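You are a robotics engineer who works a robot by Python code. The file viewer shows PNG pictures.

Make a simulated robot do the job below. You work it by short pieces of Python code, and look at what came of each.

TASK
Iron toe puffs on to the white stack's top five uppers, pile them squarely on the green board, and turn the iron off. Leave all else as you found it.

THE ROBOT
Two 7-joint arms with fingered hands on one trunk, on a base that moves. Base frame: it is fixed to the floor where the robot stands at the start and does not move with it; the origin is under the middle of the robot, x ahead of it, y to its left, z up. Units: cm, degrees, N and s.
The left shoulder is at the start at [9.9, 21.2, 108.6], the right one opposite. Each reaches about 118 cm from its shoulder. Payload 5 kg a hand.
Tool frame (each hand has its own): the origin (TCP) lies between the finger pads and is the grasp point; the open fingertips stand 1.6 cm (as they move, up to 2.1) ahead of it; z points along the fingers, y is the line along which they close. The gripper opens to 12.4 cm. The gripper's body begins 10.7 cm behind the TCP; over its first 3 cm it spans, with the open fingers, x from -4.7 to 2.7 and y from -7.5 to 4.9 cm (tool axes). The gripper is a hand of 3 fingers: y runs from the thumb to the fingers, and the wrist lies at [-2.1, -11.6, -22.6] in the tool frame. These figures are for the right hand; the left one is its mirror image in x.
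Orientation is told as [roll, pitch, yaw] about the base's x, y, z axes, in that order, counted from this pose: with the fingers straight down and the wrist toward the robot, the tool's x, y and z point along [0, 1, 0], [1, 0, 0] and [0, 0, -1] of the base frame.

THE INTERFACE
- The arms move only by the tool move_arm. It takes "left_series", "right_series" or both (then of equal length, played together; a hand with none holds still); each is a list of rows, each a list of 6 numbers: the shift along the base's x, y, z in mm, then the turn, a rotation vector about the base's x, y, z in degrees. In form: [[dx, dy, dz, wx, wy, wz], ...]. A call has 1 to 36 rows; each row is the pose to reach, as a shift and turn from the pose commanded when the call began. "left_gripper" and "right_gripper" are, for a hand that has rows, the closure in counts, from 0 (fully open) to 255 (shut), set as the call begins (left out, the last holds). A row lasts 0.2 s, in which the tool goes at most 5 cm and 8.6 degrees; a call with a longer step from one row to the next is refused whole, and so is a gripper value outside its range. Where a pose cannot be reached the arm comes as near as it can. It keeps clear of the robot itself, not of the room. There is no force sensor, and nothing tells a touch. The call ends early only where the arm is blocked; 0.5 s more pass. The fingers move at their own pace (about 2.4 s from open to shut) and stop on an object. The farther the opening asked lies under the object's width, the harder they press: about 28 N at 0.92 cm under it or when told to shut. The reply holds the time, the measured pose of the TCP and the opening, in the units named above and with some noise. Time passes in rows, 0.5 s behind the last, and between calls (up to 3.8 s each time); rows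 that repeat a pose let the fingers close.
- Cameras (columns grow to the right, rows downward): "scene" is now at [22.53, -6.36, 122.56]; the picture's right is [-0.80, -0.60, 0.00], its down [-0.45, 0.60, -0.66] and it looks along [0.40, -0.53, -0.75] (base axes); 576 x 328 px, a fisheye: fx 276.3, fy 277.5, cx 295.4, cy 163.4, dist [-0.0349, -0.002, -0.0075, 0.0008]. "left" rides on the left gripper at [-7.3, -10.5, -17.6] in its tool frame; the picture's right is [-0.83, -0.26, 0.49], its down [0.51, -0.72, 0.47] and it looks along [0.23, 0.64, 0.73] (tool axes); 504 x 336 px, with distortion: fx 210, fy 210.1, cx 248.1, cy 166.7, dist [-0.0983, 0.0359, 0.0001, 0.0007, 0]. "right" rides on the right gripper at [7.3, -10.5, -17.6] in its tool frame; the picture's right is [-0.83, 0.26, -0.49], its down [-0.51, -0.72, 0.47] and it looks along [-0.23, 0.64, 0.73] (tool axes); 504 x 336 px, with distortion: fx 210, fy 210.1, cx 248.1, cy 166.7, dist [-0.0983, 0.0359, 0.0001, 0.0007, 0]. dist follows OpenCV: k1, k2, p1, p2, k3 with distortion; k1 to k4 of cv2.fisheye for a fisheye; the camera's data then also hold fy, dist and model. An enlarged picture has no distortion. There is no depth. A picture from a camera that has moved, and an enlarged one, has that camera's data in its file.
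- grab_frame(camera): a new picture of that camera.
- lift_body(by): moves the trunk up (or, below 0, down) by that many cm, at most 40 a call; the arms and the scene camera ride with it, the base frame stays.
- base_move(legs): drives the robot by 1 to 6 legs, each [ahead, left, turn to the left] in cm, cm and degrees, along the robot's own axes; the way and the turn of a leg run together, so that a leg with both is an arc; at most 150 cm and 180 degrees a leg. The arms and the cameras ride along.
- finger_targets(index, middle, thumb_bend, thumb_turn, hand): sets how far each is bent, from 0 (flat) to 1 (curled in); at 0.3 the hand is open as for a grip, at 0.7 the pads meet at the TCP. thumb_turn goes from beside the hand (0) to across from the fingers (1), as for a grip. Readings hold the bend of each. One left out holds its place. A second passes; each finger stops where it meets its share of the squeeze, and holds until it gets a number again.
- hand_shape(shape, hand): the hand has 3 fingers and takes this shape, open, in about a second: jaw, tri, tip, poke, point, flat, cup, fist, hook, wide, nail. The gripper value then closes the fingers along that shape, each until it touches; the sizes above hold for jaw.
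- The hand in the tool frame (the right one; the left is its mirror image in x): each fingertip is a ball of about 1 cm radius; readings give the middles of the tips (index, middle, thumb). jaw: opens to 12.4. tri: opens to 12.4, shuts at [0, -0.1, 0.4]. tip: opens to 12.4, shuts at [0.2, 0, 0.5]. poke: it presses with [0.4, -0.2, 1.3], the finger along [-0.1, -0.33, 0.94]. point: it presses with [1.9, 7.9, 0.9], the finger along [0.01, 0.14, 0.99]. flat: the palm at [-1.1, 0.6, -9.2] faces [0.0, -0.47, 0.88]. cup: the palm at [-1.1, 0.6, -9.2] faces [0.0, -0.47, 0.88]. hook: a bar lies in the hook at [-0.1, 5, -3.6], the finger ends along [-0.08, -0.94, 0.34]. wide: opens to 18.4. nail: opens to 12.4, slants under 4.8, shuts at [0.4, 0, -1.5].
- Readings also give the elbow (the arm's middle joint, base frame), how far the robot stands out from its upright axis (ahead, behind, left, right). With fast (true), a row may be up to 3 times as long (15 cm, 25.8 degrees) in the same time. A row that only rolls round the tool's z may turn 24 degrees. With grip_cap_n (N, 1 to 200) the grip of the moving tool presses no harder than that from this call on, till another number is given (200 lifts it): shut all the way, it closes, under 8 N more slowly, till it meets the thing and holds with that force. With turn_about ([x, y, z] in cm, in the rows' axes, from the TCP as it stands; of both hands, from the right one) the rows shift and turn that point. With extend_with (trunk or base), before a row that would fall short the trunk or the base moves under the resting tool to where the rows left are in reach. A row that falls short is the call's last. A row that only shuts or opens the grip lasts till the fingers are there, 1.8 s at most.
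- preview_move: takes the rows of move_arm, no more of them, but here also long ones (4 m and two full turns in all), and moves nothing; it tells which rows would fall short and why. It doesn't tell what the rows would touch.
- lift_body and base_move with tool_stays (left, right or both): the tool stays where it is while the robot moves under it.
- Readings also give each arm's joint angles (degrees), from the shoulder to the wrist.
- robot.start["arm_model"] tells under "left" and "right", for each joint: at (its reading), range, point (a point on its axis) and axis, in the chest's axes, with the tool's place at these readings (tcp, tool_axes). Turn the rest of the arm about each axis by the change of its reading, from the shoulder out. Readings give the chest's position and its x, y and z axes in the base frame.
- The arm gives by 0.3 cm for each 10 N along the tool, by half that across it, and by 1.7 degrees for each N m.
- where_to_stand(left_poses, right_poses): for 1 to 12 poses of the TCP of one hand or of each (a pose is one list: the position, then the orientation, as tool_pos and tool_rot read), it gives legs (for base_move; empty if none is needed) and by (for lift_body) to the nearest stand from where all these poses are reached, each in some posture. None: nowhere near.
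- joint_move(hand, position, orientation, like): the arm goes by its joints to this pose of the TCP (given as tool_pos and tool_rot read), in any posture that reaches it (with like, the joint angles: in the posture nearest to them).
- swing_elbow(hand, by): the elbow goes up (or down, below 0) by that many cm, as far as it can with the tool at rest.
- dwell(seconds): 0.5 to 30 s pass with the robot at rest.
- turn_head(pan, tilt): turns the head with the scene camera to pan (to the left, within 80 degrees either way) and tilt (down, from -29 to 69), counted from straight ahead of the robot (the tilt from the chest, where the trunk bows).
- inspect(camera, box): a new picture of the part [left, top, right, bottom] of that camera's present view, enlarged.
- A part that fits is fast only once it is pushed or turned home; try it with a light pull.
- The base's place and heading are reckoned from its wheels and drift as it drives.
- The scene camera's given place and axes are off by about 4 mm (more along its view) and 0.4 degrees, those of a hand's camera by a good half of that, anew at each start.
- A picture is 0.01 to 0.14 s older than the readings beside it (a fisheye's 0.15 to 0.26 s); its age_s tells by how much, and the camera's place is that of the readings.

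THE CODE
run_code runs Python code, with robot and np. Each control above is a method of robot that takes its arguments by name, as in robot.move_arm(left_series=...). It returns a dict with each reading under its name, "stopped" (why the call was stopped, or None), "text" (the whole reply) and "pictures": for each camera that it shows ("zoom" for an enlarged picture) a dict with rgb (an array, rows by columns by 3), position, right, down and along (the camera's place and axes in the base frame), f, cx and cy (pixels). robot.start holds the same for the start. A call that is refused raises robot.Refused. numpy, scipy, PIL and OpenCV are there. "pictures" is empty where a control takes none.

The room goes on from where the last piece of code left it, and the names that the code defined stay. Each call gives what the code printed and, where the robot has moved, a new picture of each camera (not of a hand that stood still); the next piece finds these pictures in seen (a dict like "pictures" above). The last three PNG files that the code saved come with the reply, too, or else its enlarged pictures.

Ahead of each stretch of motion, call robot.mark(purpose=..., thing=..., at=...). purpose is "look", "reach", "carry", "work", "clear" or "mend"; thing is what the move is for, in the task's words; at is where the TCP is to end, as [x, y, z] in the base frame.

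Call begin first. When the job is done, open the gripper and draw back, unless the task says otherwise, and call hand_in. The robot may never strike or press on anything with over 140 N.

Request:
begin()

```text
The code runs in /workdir/runs/start0.
clock: 0.0
left_tool_pos: [79.29, -10.52, 97.72]
left_tool_rot: [0.0, 0.1, 0.0]
left_gripper_width: 12.32
left_shape: jaw
left_bend: [0.3, 0.3, 0.3, 0.97]
left_fingertips: [[-0.86, 7.09, 0.39], [1.68, 7.05, 0.45], [0.08, -7.2, 0.23]]
left_joint angles: [112.8, 13.2, -59.0, 97.9, 41.6, -106.2, 63.3]
left_elbow: [56.5, 29.07, 99.57]
right_tool_pos: [49.28, -61.58, 19.46]
right_tool_rot: [0.0, -0.1, 0.1]
right_gripper_width: 12.33
right_shape: jaw
right_bend: [0.3, 0.3, 0.3, 0.97]
right_fingertips: [[0.95, 7.11, 0.41], [-1.62, 7.14, 0.55], [0.06, -7.3, 0.14]]
right_joint angles: [25.7, 33.4, 3.1, 58.8, 74.8, -25.2, -49.5]
right_elbow: [6.05, -47.58, 68.88]
trunk travel left (down, up): [-27.5, 28.8]
robot x, y, heading: [0.15, -0.02, -0.0]
stands out: [88.8, 29.7, 37.4, 71.0]
chest position: [8.32, -0.02, 109.81]
chest axes: [[0.8074, 0.0, -0.59], [0.0, 1.0, 0.0], [0.59, 0.0, 0.8074]]
head pan, tilt: [-53.3, 48.4]
at 0 s; pictures: scene, right, left
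```

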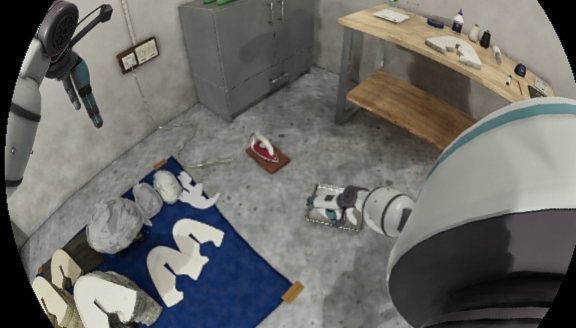

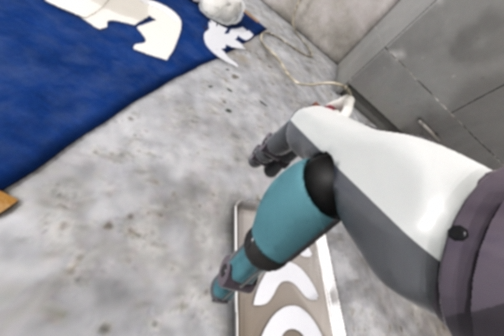

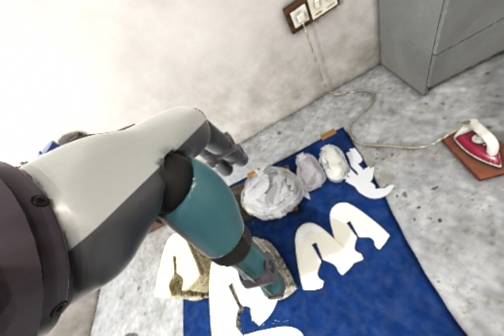

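```python
import os, json
print(robot.start.keys())
print(robot.start['arm_model'])
from PIL import Image
def save(p, name, s=1):
    im=Image.fromarray(np.asarray(p['rgb']).astype(np.uint8))
    if s!=1: im=im.resize((int(im.width*s),int(im.height*s)),Image.LANCZOS)
    im.save(name)
for k,v in robot.start['pictures'].items():
    print(k,{a:b for a,b in v.items() if a!='rgb'})
r=robot.inspect(camera='scene',box=[0,130,260,328])
z=r['pictures']['zoom']; print(z['rgb'].shape,{a:b for a,b in z.items() if a!='rgb'})
save(z,'a.png')
r=robot.inspect(camera='scene',box=[220,110,380,250]); save(r['pictures']['zoom'],'b.png')
r=robot.inspect(camera='left',box=[130,120,420,336]); save(r['pictures']['zoom'],'c.png')
```

```text
dict_keys(['stopped', 'text', 'clock', 'left_tool_pos', 'left_tool_rot', 'left_gripper_width', 'left_shape', 'left_bend', 'left_fingertips', 'left_joint angles', 'left_elbow', 'right_tool_pos', 'right_tool_rot', 'right_gripper_width', 'right_shape', 'right_bend', 'right_fingertips', 'right_joint angles', 'right_elbow', 'trunk travel left (down, up)', 'robot x, y, heading', 'stands out', 'chest position', 'chest axes', 'head pan, tilt', 'pictures', 'arm_model'])
{'left': {'at': [112.81, 13.19, -58.95, 97.88, 41.6, -106.25, 63.29], 'range': [[-66.0, 170.0], [-23.0, 147.0], [-147.0, 147.0], [2.0, 144.0], [-164.0, 164.0], [-115.0, 115.0], [-172.0, 172.0]], 'point': [[2.0, 12.79, 0.0], [2.0, 21.17, 0.0], [14.88, 24.45, 5.42], [44.86, 29.09, 20.04], [46.03, 17.38, 28.64], [41.75, -8.37, 43.48], [47.02, -8.37, 41.88]], 'axis': [[0.0, -1.0, 0.0], [-0.3877, 0.0, 0.9218], [-0.8975, -0.2282, -0.3774], [0.4406, -0.5021, -0.7441], [0.1425, 0.8575, -0.4943], [-0.2589, -0.4497, -0.8548], [-0.9571, -0.0001, 0.2899]], 'slides': [False, False, False, False, False, False, False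], 'tcp': [64.41, -10.51, 32.1], 'tool_axes': [[-0.0002, 1.0, -0.0002], [0.8075, 0.0003, 0.5899], [0.5899, 0.0, -0.8075]]}, 'right': {'at': [25.67, 33.4, 3.09, 58.76, 74.82, -25.17, -49.48], 'range': [[-66.0, 170.0], [-23.0, 147.0], [-147.0, 147.0], [2.0, 144.0], [-164.0, 164.0], [-115.0, 115.0], [-172.0, 172.0]], 'point': [[2.0, -12.8, 0.0], [2.0, -21.17, 0.0], [7.19, -29.07, -10.8], [22.49, -47.67, -34.35], [35.31, -53.85, -37.48], [63.72, -63.58, -37.41], [68.99, -63.58, -39.0]], 'axis': [[0.0, -1.0, 0.0], [-0.9013, 0.0, -0.4331], [0.3616, -0.5504, -0.7525], [-0.2867, -0.8337, 0.472], [0.9461, -0.3239, 0.0025], [-0.2206, -0.6499, -0.7273], [0.9571, -0.0007, -0.2897]], 'slides': [False, False, False, False, False, False, False], 'tcp': [86.38, -61.46, -48.79], 'tool_axes': [[0.0006, 1.0, -0.0004], [0.8074, -0.0002, 0.59], [0.59, -0.0007, -0.8074]]}}
scene {'position': array([ 22.53,  -6.36, 122.56]), 'right': array([-0.8015, -0.5981,  0.    ]), 'down': array([-0.4472,  0.5993, -0.6639]), 'along': array([ 0.3971, -0.5321, -0.7478]), 'f': 276.3, 'cx': 295.4, 'cy': 163.4, 'fy': 277.5, 'dist': array([-0.0349, -0.002 , -0.0075,  0.0008]), 'model': 'fisheye', 'age_s': 0.218}
right {'position': array([ 38.74, -54.04,  37.15]), 'right': array([ 0.2604, -0.8299,  0.4933]), 'down': array([-0.722 , -0.5067, -0.4713]), 'along': array([ 0.6411, -0.2334, -0.7311]), 'f': 210.0, 'cx': 248.1, 'cy': 166.7, 'fy': 210.1, 'dist': array([-0.0983,  0.0359,  0.0001,  0.0007,  0.    ]), 'model': 'radial', 'age_s': 0.051}
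left {'position': array([ 68.6 , -17.86, 115.31]), 'right': array([-0.2603, -0.8302, -0.4928]), 'down': array([-0.722 ,  0.5064, -0.4716]), 'along': array([ 0.6411,  0.233 , -0.7313]), 'f': 210.0, 'cx': 248.1, 'cy': 166.7, 'fy': 210.1, 'dist': array([-0.0983,  0.0359,  0.0001,  0.0007,  0.    ]), 'model': 'radial', 'age_s': 0.025}
(576, 576, 3) {'position': array([ 22.53,  -6.36, 122.56]), 'right': array([-0.8015, -0.5981,  0.    ]), 'down': array([-0.4472,  0.5993, -0.6639]), 'along': array([ 0.3971, -0.5321, -0.7478]), 'f': 134.3, 'cx': 287.8, 'cy': 287.8, 'age_s': 0.218}
at 0 s; pictures: a.png, b.png, c.png
```

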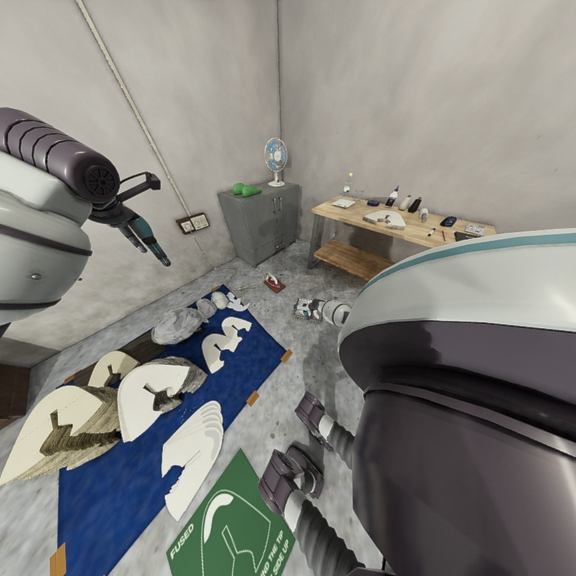

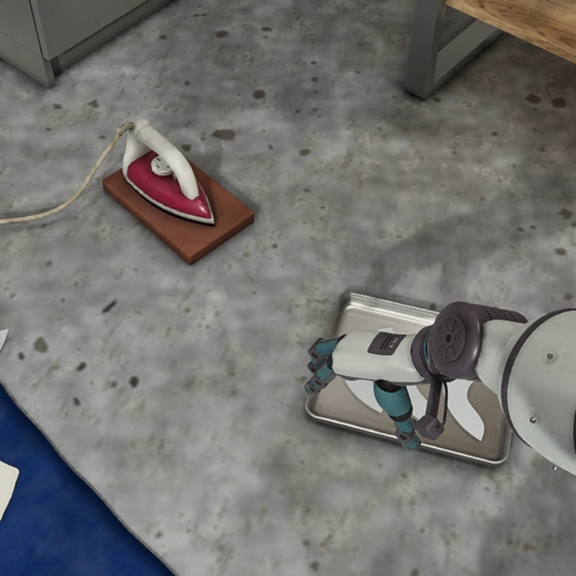

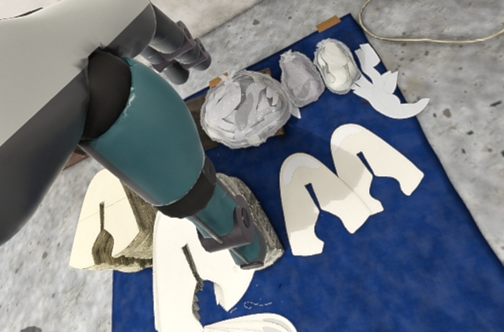

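```python
robot.mark(purpose='look',thing='green board and white stack',at=[79.3,-10.5,97.7])
r=robot.turn_head(pan=5,tilt=60)
print(r['text'])
p=r['pictures']['scene']; print({a:b for a,b in p.items() if a!='rgb'})
save(p,'a.png',2)
```

```text
clock: 1.7
left_tool_pos: [79.29, -10.52, 97.72]
left_tool_rot: [0.0, 0.1, 0.0]
left_gripper_width: 12.32
left_shape: jaw
left_bend: [0.3, 0.3, 0.3, 0.97]
left_fingertips: [[-0.86, 7.09, 0.39], [1.68, 7.05, 0.45], [0.08, -7.2, 0.23]]
left_joint angles: [112.8, 13.2, -59.0, 97.9, 41.6, -106.2, 63.3]
left_elbow: [56.5, 29.07, 99.57]
right_tool_pos: [49.29, -61.58, 19.46]
right_tool_rot: [0.0, -0.1, 0.1]
right_gripper_width: 12.36
right_shape: jaw
right_bend: [0.3, 0.3, 0.3, 0.97]
right_fingertips: [[0.95, 7.11, 0.41], [-1.62, 7.14, 0.55], [0.06, -7.3, 0.14]]
right_joint angles: [25.7, 33.4, 3.1, 58.8, 74.8, -25.2, -49.5]
right_elbow: [6.05, -47.58, 68.88]
trunk travel left (down, up): [-27.5, 28.8]
robot x, y, heading: [0.15, -0.02, -0.0]
stands out: [88.8, 29.7, 37.4, 71.0]
chest position: [8.32, -0.02, 109.81]
chest axes: [[0.8074, 0.0, -0.59], [0.0, 1.0, 0.0], [0.59, 0.0, 0.8074]]
head pan, tilt: [4.9, 60.1]
Traceback (most recent call last):
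  File "code2", line 5, in <module>
    p=r['pictures']['scene']; print({a:b for a,b in p.items() if a!='rgb'})
      ~~~~~~~~~~~~~^^^^^^^^^
KeyError: 'scene'
at 2 s; pictures: scene
```

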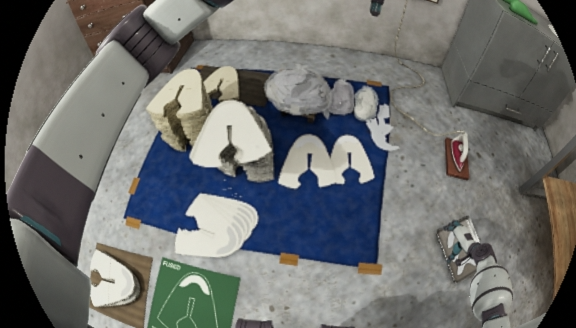

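```python
p=seen['scene']; print({a:b for a,b in p.items() if a!='rgb'})
def insp(cam,box,name=None,s=1):
    r=robot.inspect(camera=cam,box=box)
    z=r['pictures']['zoom']
    if name: save(z,name,s)
    return z
z1=insp('scene',[140,245,250,328],'a.png',1.5)
z2=insp('scene',[70,230,170,328],'b.png',1.5)
z3=insp('scene',[130,50,300,200],'c.png',1.5)
for z in (z1,z2,z3): print(z['rgb'].shape,{a:b for a,b in z.items() if a!='rgb'})
```

```text
{'position': array([ 24.48,   0.58, 121.06]), 'right': array([ 0.0861, -0.9963,  0.    ]), 'down': array([-0.8635, -0.0746, -0.4987]), 'along': array([ 0.4969,  0.0429, -0.8668]), 'f': 276.3, 'cx': 295.4, 'cy': 163.4, 'fy': 277.5, 'dist': array([-0.0349, -0.002 , -0.0075,  0.0008]), 'model': 'fisheye', 'age_s': 0.204}
(576, 576, 3) {'position': array([ 24.48,   0.58, 121.06]), 'right': array([ 0.0861, -0.9963,  0.    ]), 'down': array([-0.8635, -0.0746, -0.4987]), 'along': array([ 0.4969,  0.0429, -0.8668]), 'f': 962.8, 'cx': 740.8, 'cy': -250.5, 'age_s': 0.204}
(576, 576, 3) {'position': array([ 24.48,   0.58, 121.06]), 'right': array([ 0.0861, -0.9963,  0.    ]), 'down': array([-0.8635, -0.0746, -0.4987]), 'along': array([ 0.4969,  0.0429, -0.8668]), 'f': 606.0, 'cx': 881.6, 'cy': -113.5, 'age_s': 0.204}
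(576, 576, 3) {'position': array([ 24.48,   0.58, 121.06]), 'right': array([ 0.0861, -0.9963,  0.    ]), 'down': array([-0.8635, -0.0746, -0.4987]), 'along': array([ 0.4969,  0.0429, -0.8668]), 'f': 746.0, 'cx': 562.8, 'cy': 422.4, 'age_s': 0.204}
at 2 s; pictures: a.png, b.png, c.png
```

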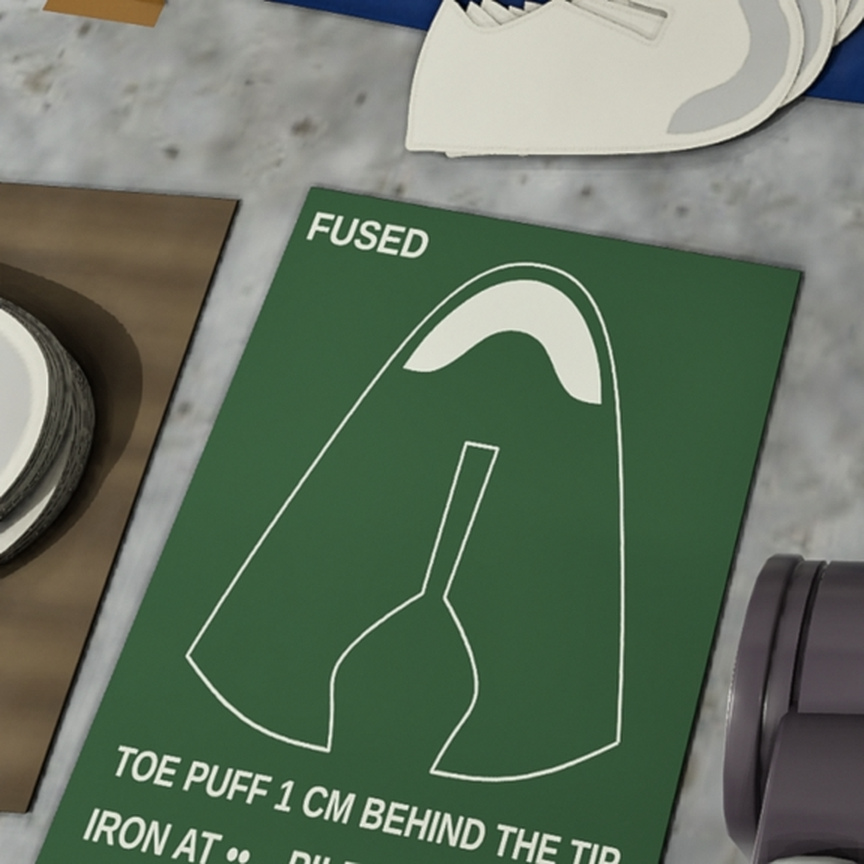

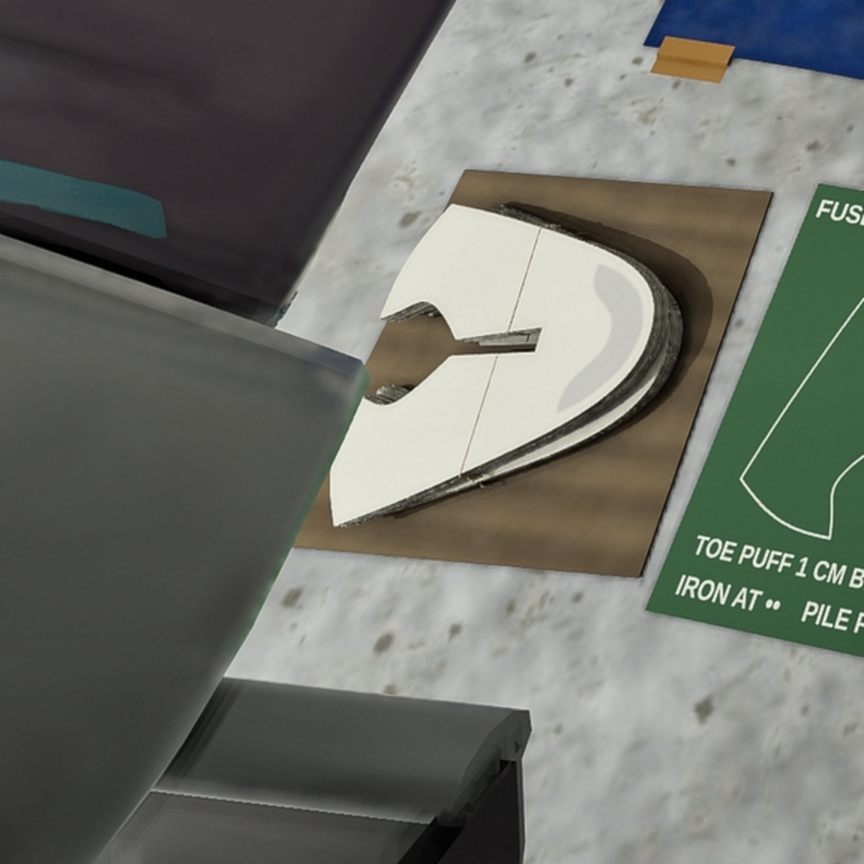

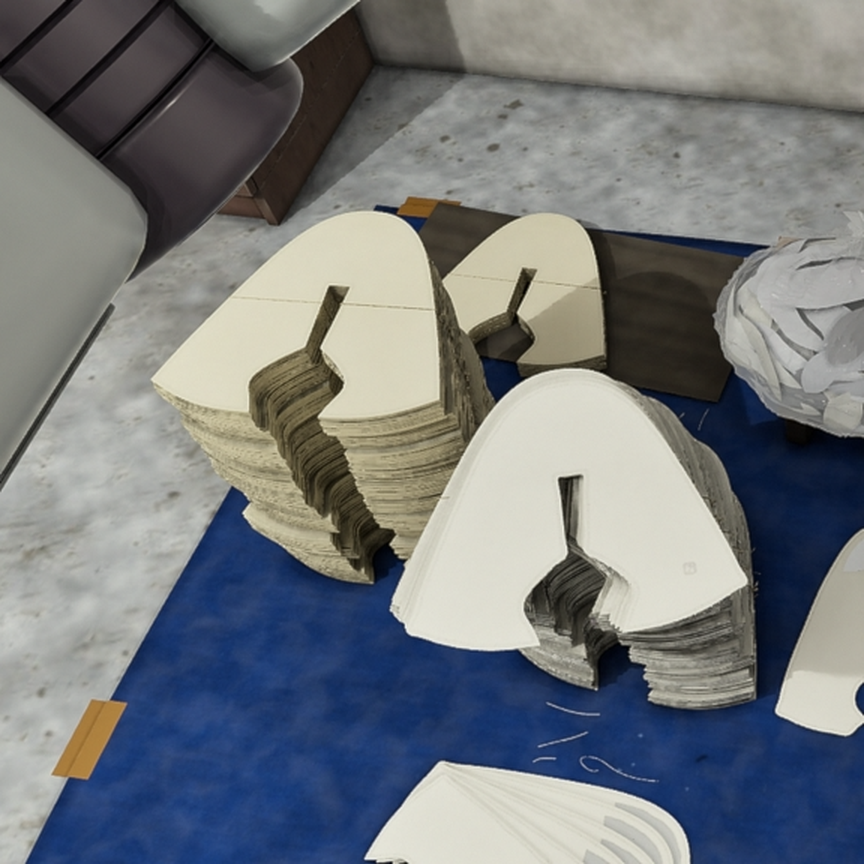

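```python
z1=insp('scene',[130,285,260,328],'a.png',1.5)
z2=insp('scene',[435,125,485,185],'b.png',1.5)
z3=insp('scene',[265,55,405,195],'c.png',1.5)
for z in (z1,z2,z3): print(z['rgb'].shape,{a:b for a,b in z.items() if a!='rgb'})
```

```text
(576, 576, 3) {'position': array([ 24.48,   0.58, 121.06]), 'right': array([ 0.0861, -0.9963,  0.    ]), 'down': array([-0.8635, -0.0746, -0.4987]), 'along': array([ 0.4969,  0.0429, -0.8668]), 'f': 821.1, 'cx': 690.2, 'cy': -249.5, 'age_s': 0.204}
(576, 576, 3) {'position': array([ 24.48,   0.58, 121.06]), 'right': array([ 0.0861, -0.9963,  0.    ]), 'down': array([-0.8635, -0.0746, -0.4987]), 'along': array([ 0.4969,  0.0429, -0.8668]), 'f': 1988.9, 'cx': -1113.3, 'cy': 363.1, 'age_s': 0.204}
(576, 576, 3) {'position': array([ 24.48,   0.58, 121.06]), 'right': array([ 0.0861, -0.9963,  0.    ]), 'down': array([-0.8635, -0.0746, -0.4987]), 'along': array([ 0.4969,  0.0429, -0.8668]), 'f': 1015.5, 'cx': 118.9, 'cy': 450.9, 'age_s': 0.204}
at 2 s; pictures: a.png, b.png, c.png
```

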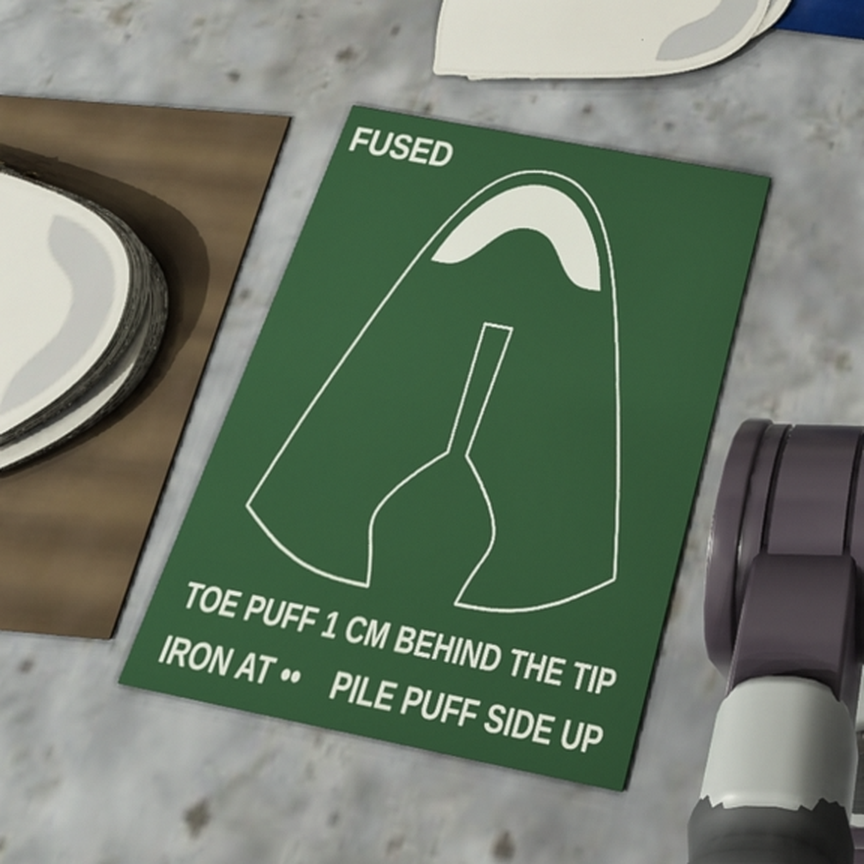

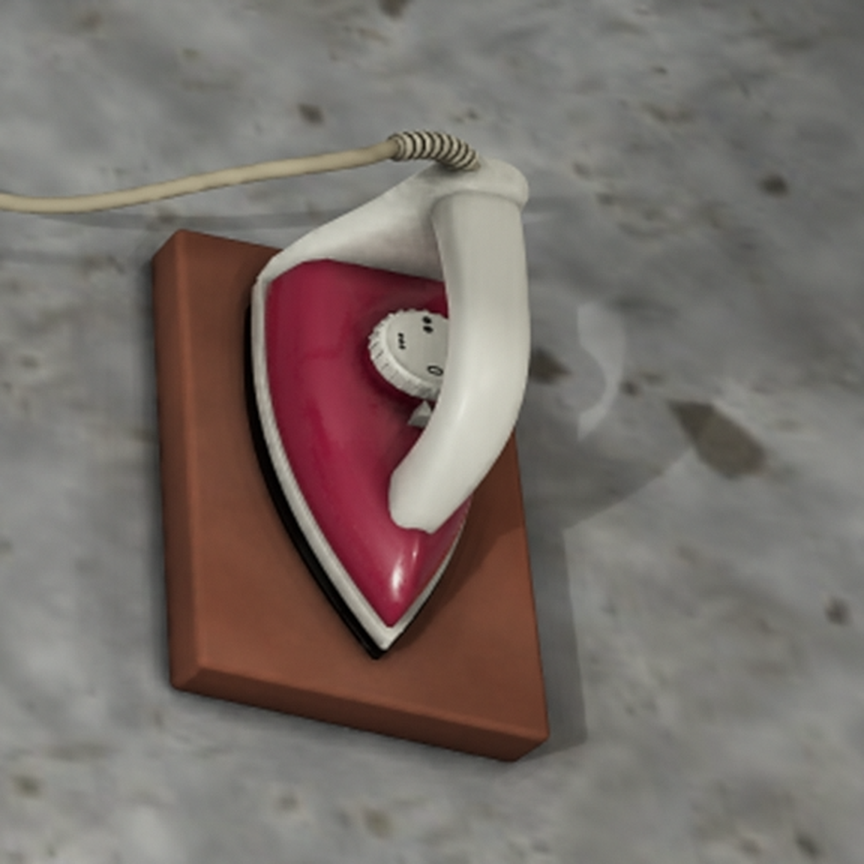

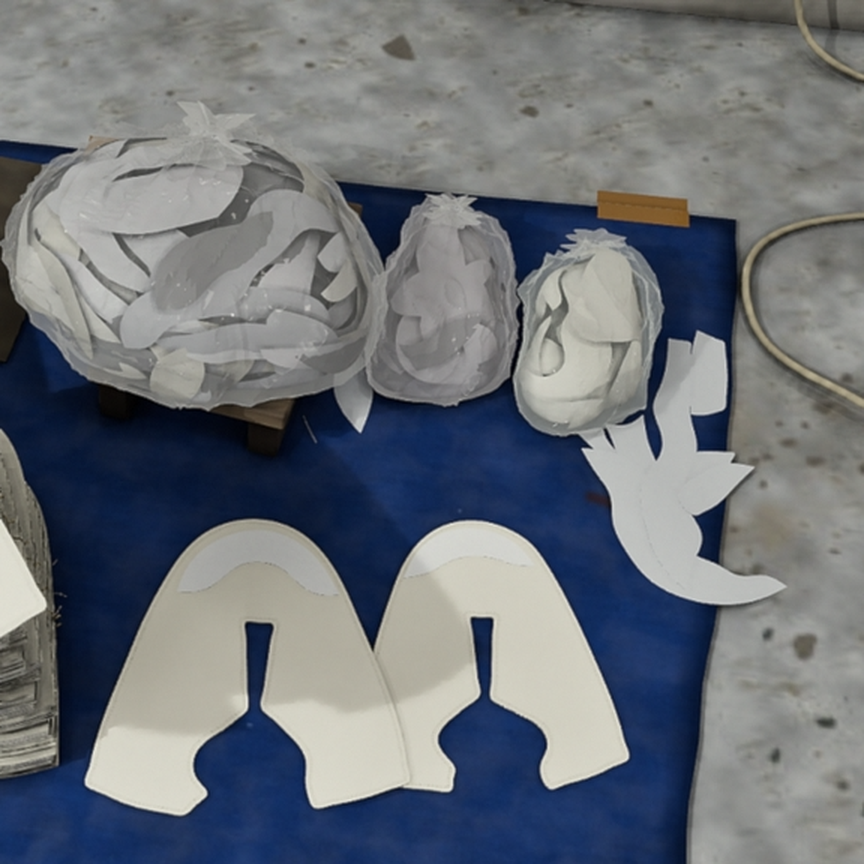

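```python
import cv2
from scipy.spatial.transform import Rotation as Rot
np.set_printoptions(precision=2,suppress=True,linewidth=160)
def ray(p,u,v):
    m=p.get('model'); fy=p.get('fy',p['f'])
    K=np.array([[p['f'],0,p['cx']],[0,fy,p['cy']],[0,0,1.]])
    if m=='fisheye':
        x,y=cv2.fisheye.undistortPoints(np.array([[[u,v]]],float),K,np.array(p['dist']))[0,0]
    elif m=='radial':
        x,y=cv2.undistortPoints(np.array([[[u,v]]],float),K,np.array(p['dist']))[0,0]
    else: x,y=(u-p['cx'])/p['f'],(v-p['cy'])/fy
    d=x*np.array(p['right'])+y*np.array(p['down'])+np.array(p['along'])
    return np.array(p['position'],float),d/np.linalg.norm(d)
def hit(p,u,v,z=0,s=1):
    o,d=ray(p,(u+.5)/s-.5,(v+.5)/s-.5); return o+d*(z-o[2])/d[2]
def proj(p,P):
    P=np.atleast_2d(np.array(P,float))-np.array(p['position'])
    c=np.stack([P@np.array(p['right']),P@np.array(p['down']),P@np.array(p['along'])],-1)
    m=p.get('model'); fy=p.get('fy',p['f'])
    if m=='fisheye':
        r=np.hypot(c[:,0],c[:,1]); th=np.arctan2(r,c[:,2]); k=p['dist']
        td=th*(1+k[0]*th**2+k[1]*th**4+k[2]*th**6+k[3]*th**8); x=c[:,0]/np.maximum(r,1e-9)*td; y=c[:,1]/np.maximum(r,1e-9)*td
    else:
        x=c[:,0]/c[:,2]; y=c[:,1]/c[:,2]
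        if m=='radial':
            k1,k2,p1,p2,k3=p['dist']; r2=x*x+y*y; f=1+k1*r2+k2*r2**2+k3*r2**3
            x,y=x*f+2*p1*x*y+p2*(r2+2*x*x), y*f+p1*(r2+2*y*y)+2*p2*x*y
        x=np.where(c[:,2]>0,x,1e3)
    return np.stack([x*p['f']+p['cx'],y*fy+p['cy']],-1)
def tri(obs):
    A=np.zeros((3,3));b=np.zeros(3);rs=[]
    for p,u,v in obs:
        o,d=ray(p,u,v);M=np.eye(3)-np.outer(d,d);A+=M;b+=M@o;rs.append((o,M))
    X=np.linalg.solve(A,b); return X,[float(np.linalg.norm(M@(X-o))) for o,M in rs]
def ortho(p,xr,yr,z=0,ppc=10,name=None,grid=5):
    # picture up = +x, picture left = +y
    H=int((xr[1]-xr[0])*ppc);W=int((yr[1]-yr[0])*ppc)
    X=xr[1]-(np.arange(H)+.5)/ppc;Y=yr[1]-(np.arange(W)+.5)/ppc
    XX,YY=np.meshgrid(X,Y,indexing='ij')
    uv=proj(p,np.stack([XX.ravel(),YY.ravel(),np.full(XX.size,z)],-1)).reshape(H,W,2).astype(np.float32)
    im=cv2.remap(np.ascontiguousarray(p['rgb']).astype(np.uint8),uv[...,0],uv[...,1],cv2.INTER_CUBIC)
    raw=im.copy()
    if grid:
        for x in np.arange(np.ceil(xr[0]/grid)*grid,xr[1],grid):
            r_=int((xr[1]-x)*ppc); ov=im.copy(); cv2.line(ov,(0,r_),(W,r_),(255,80,0),1); im=cv2.addWeighted(ov,.35,im,.65,0); cv2.putText(im,'%g'%x,(2,r_-2),0,.4,(255,0,0),1)
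        for y in np.arange(np.ceil(yr[0]/grid)*grid,yr[1],grid):
            c_=int((yr[1]-y)*ppc); ov=im.copy(); cv2.line(ov,(c_,0),(c_,H),(255,80,0),1); im=cv2.addWeighted(ov,.35,im,.65,0); cv2.putText(im,'%g'%y,(c_+2,12),0,.4,(255,0,0),1)
    if name: Image.fromarray(im).save(name)
    return raw
def look(cam,P,half,name=None,s=1.5):
    p=robot.grab_frame(camera=cam)['pictures'][cam]
    uv=proj(p,P)[0]
    h,w=p['rgb'].shape[:2]
    box=[max(0,uv[0]-half),max(0,uv[1]-half),min(w,uv[0]+half),min(h,uv[1]+half)]
    return insp(cam,[int(round(b)) for b in box],name,s)
zb=z1; zi=z2
zw=insp('scene',[60,20,500,328]); print({a:b for a,b in zw.items() if a!='rgb'})
ortho(zw,(-10,170),(-130,100),0,5,'a.png',grid=10)
insp('scene',[420,200,500,290],'b.png',1.5)
insp('left',[275,0,350,45],'c.png',1.5);
```

```text
{'position': array([ 24.48,   0.58, 121.06]), 'right': array([ 0.09, -1.  ,  0.  ]), 'down': array([-0.86, -0.07, -0.5 ]), 'along': array([ 0.5 ,  0.04, -0.87]), 'f': 205.2, 'cx': 331.2, 'cy': 264.9, 'age_s': 0.204}
at 2 s; pictures: a.png, b.png, c.png
```

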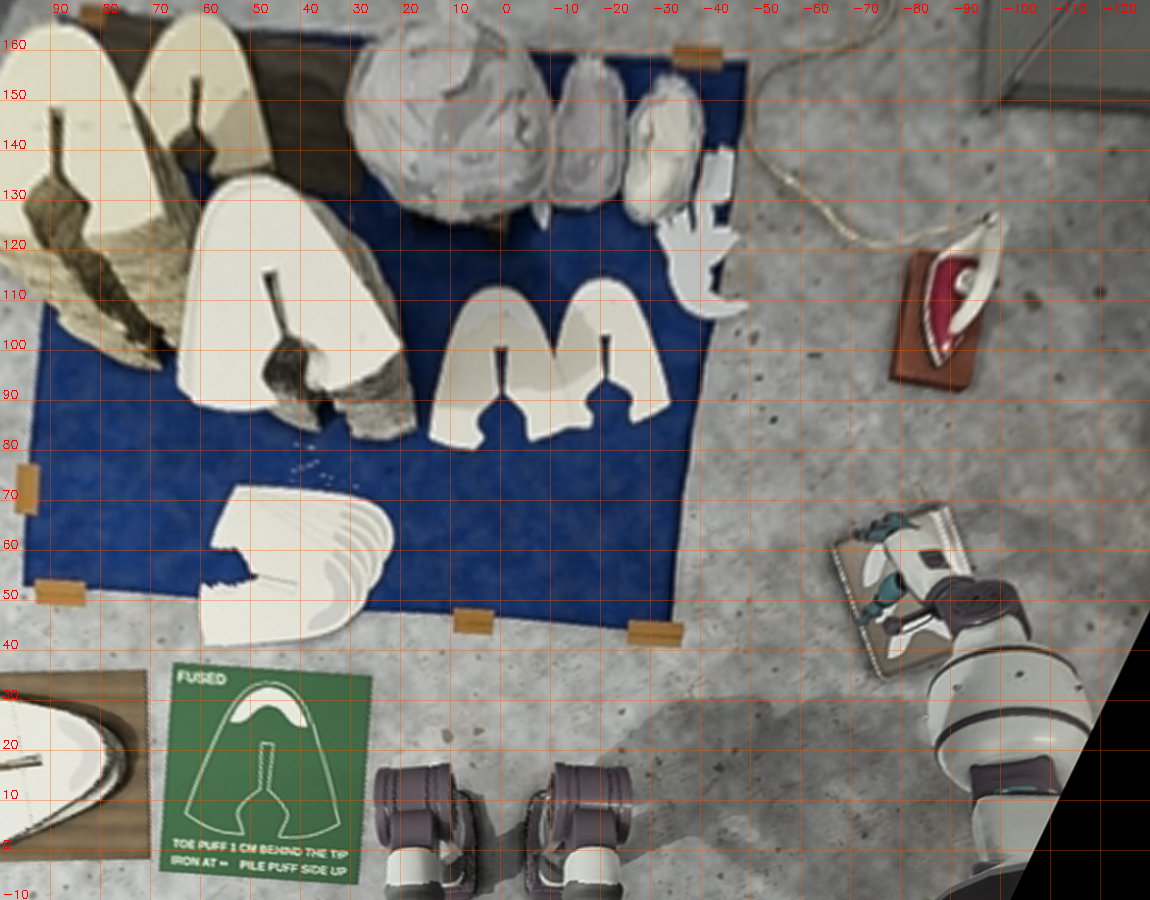

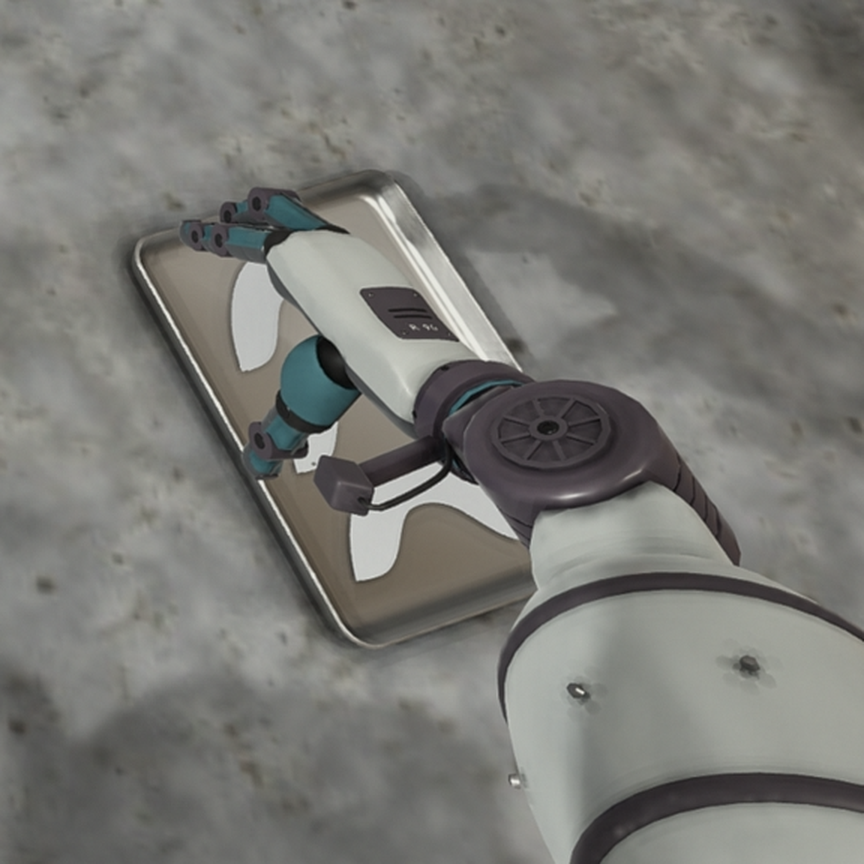

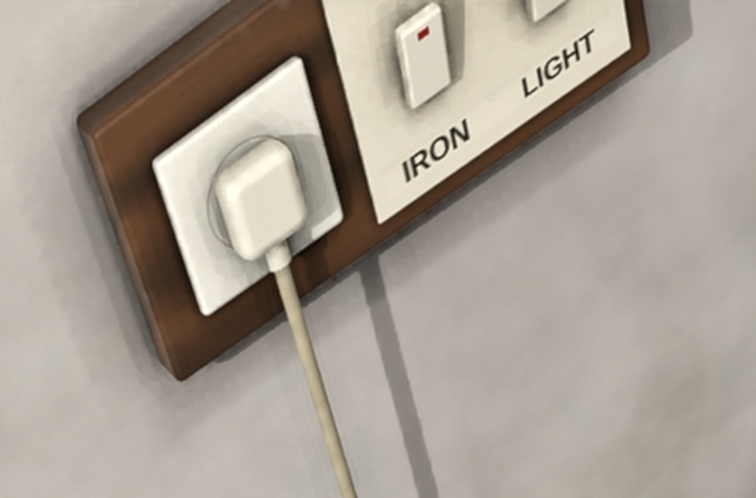

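```python
insp('right',[220,190,360,336],'a.png',1.8)
zs=insp('scene',[185,92,280,187],'b.png',1.8)
zl=insp('left',[195,230,305,336],'c.png',1.8)
```

```text
at 2 s; pictures: a.png, b.png, c.png
```

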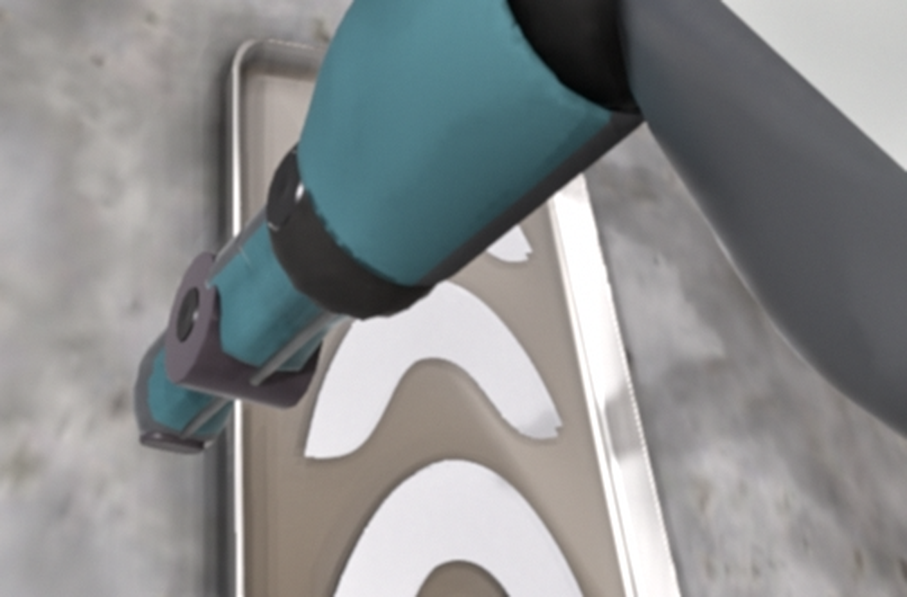

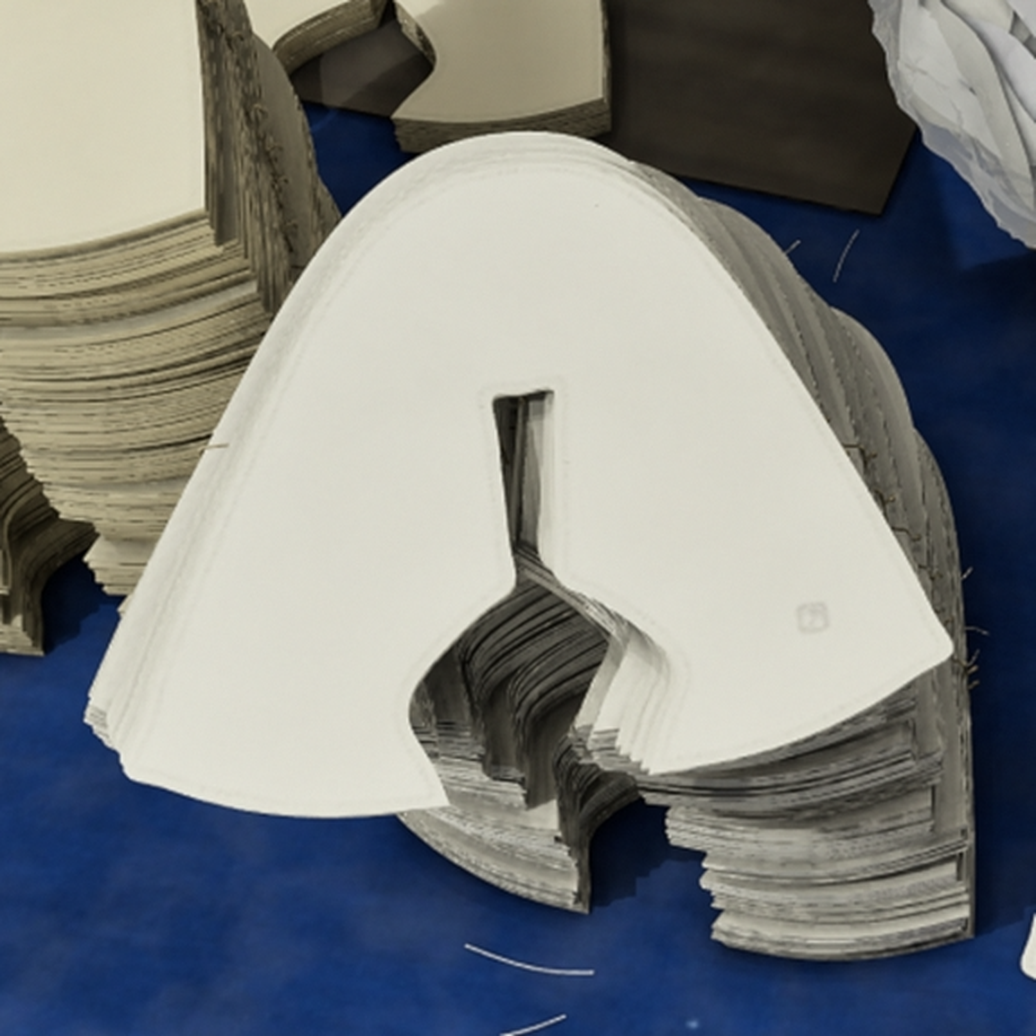

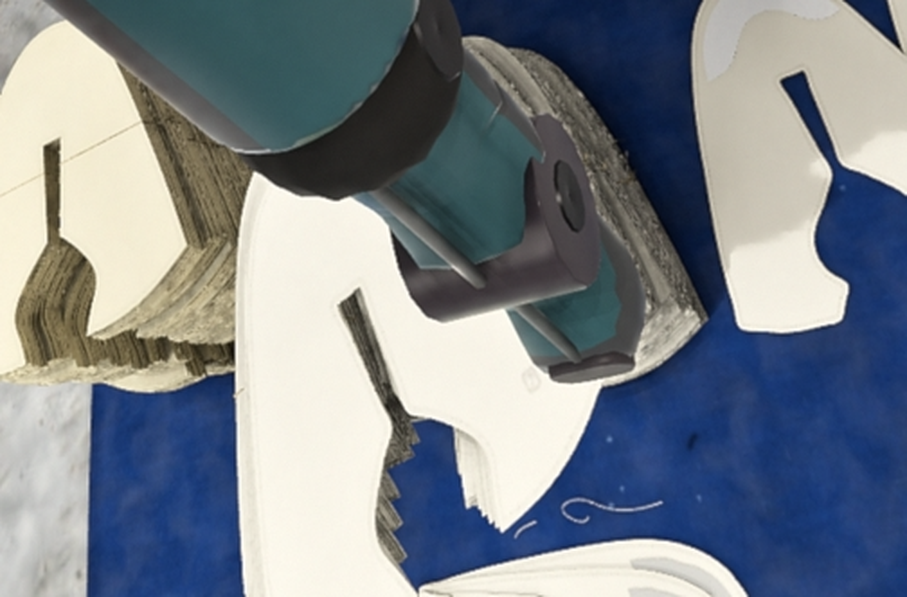

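```python
def S(p,u,v,s): return (p,(u+.5)/s-.5,(v+.5)/s-.5)
for a,b in [((494,398),(339,304)),((552,391),(359,288)),((650,773),(506,531)),((813,617),(533,381))]:
    print(tri([S(zs,*a,1.8),S(zl,*b,1.8)]))
zil=insp('left',[440,110,504,185],'a.png',1.8)
zsw=insp('left',[290,0,345,30],'b.png',1.8)
zir=insp('right',[290,80,370,130],'c.png',1.8)
```

```text
(array([89.57, 34.15, 33.71]), [0.17014084087236028, 0.17014084087237435])
(array([89.9 , 31.82, 34.06]), [0.11339100125029646, 0.11339100125029325])
(array([72.61, 24.46, 34.16]), [0.2693634991542418, 0.2693634991542459])
(array([79.75, 19.52, 34.47]), [0.22190788999614716, 0.22190788999617214])
at 2 s; pictures: a.png, b.png, c.png
```

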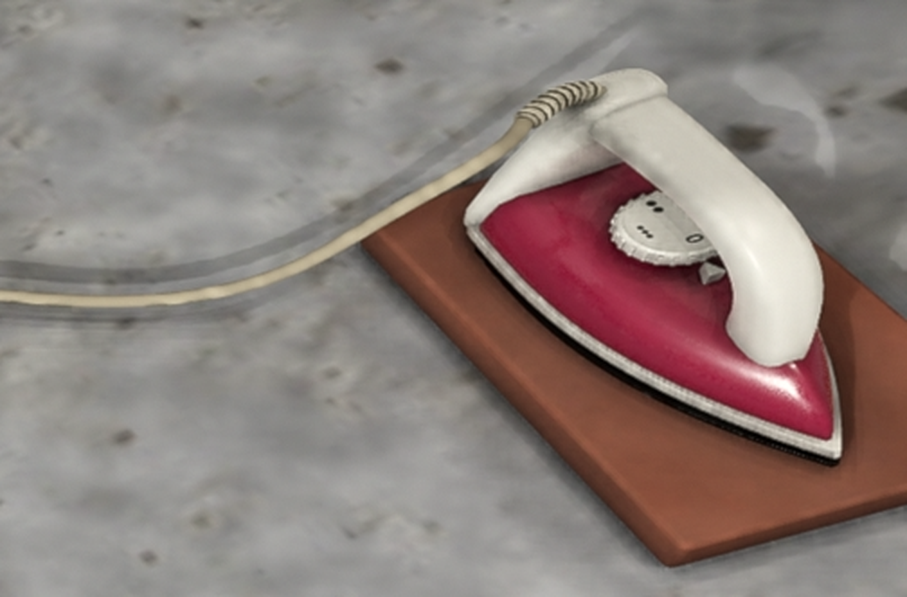

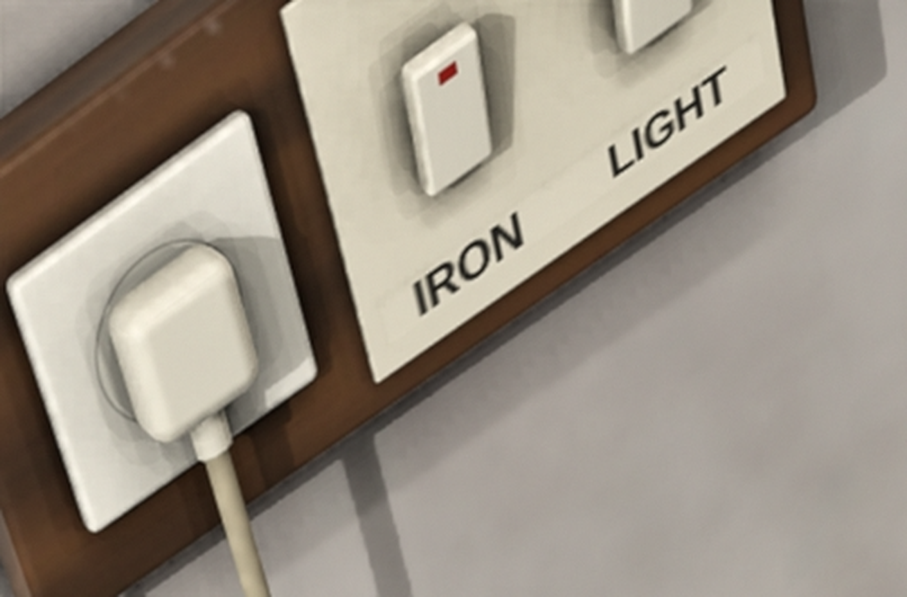

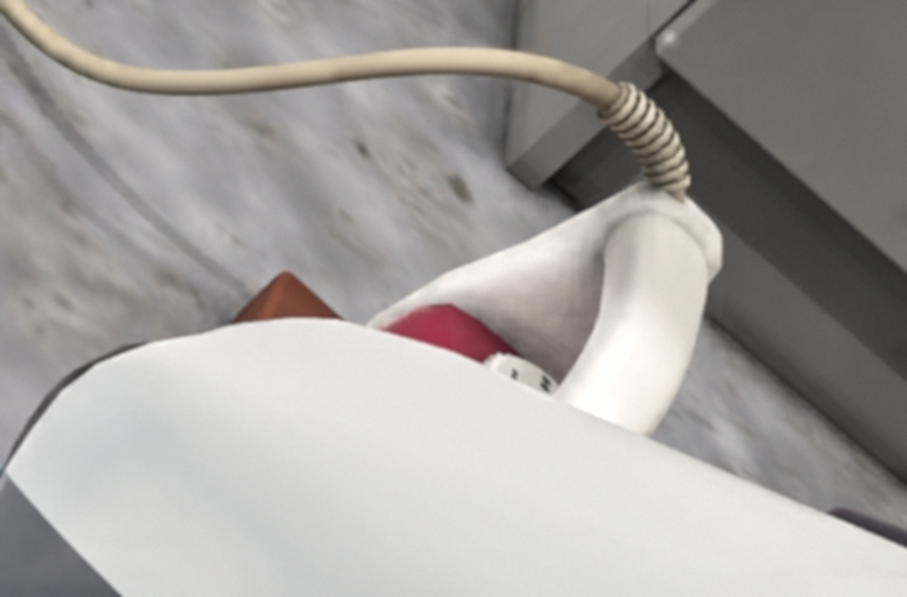

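```python
insp('right',[255,255,330,305],'a.png',2)
insp('scene',[225,145,255,175],'b.png',1.8)
insp('scene',[185,140,215,170],'c.png',1.8);
```

```text
at 2 s; pictures: a.png, b.png, c.png
```

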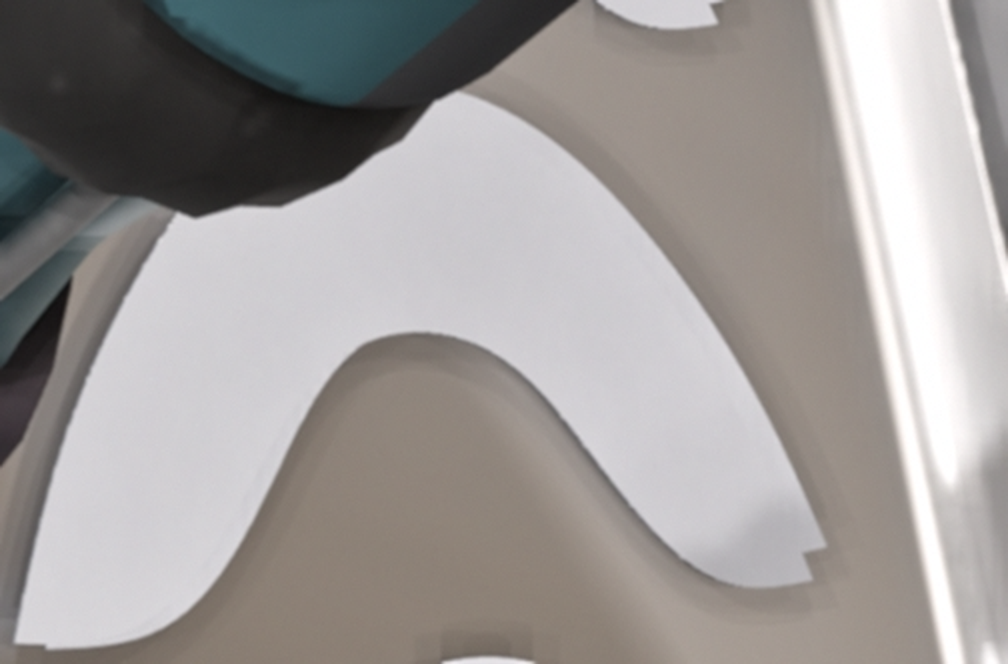

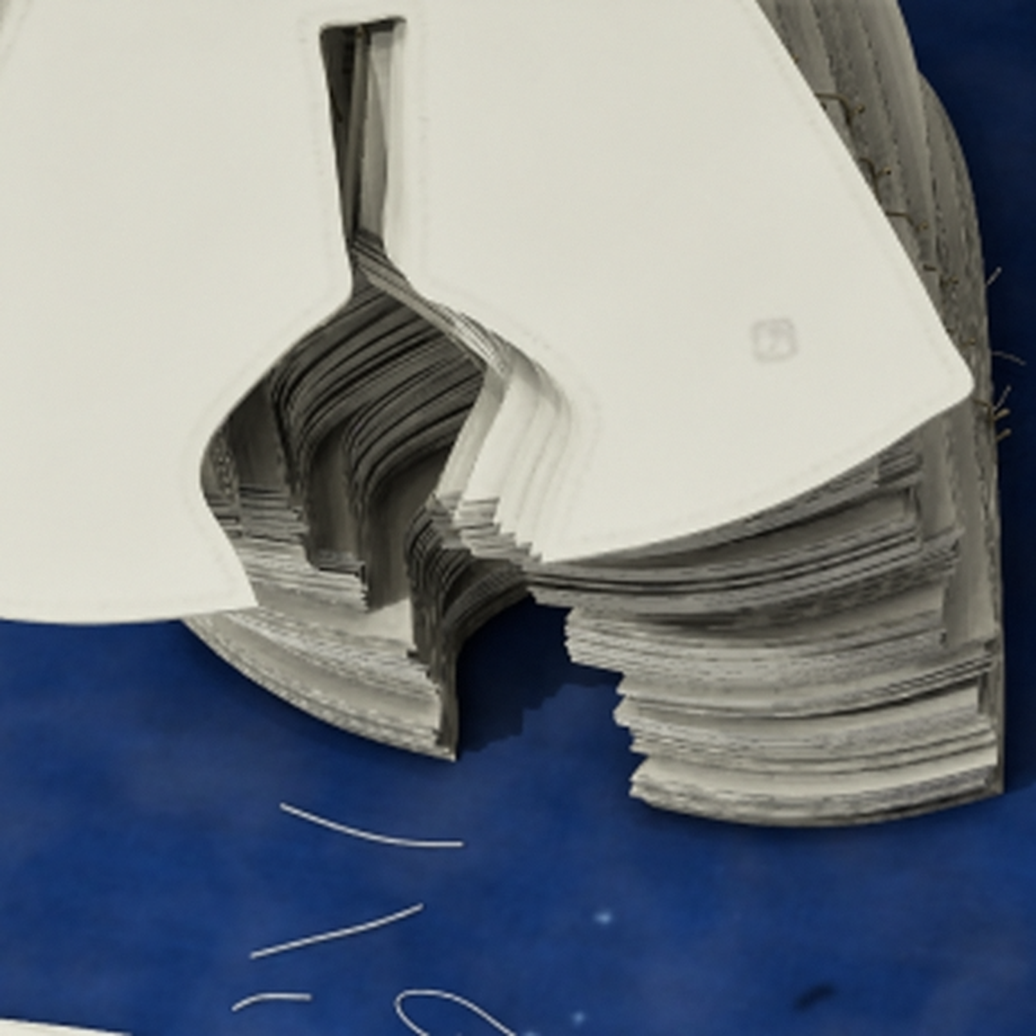

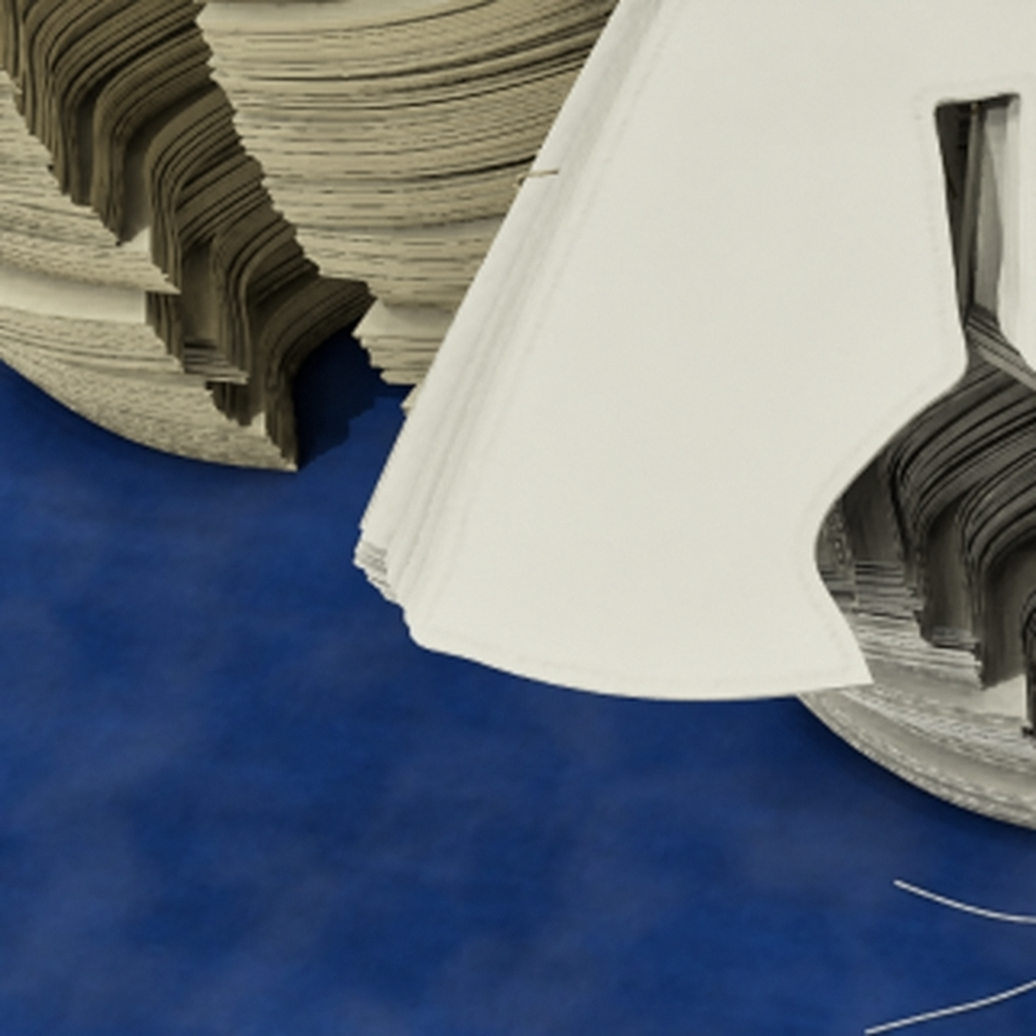

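```python
zt=insp('right',[230,280,345,336],'a.png',2)
insp('scene',[438,228,478,282],'b.png',1.8)
insp('scene',[440,230,460,256],'c.png',1.5);
```

```text
at 2 s; pictures: a.png, b.png, c.png
```

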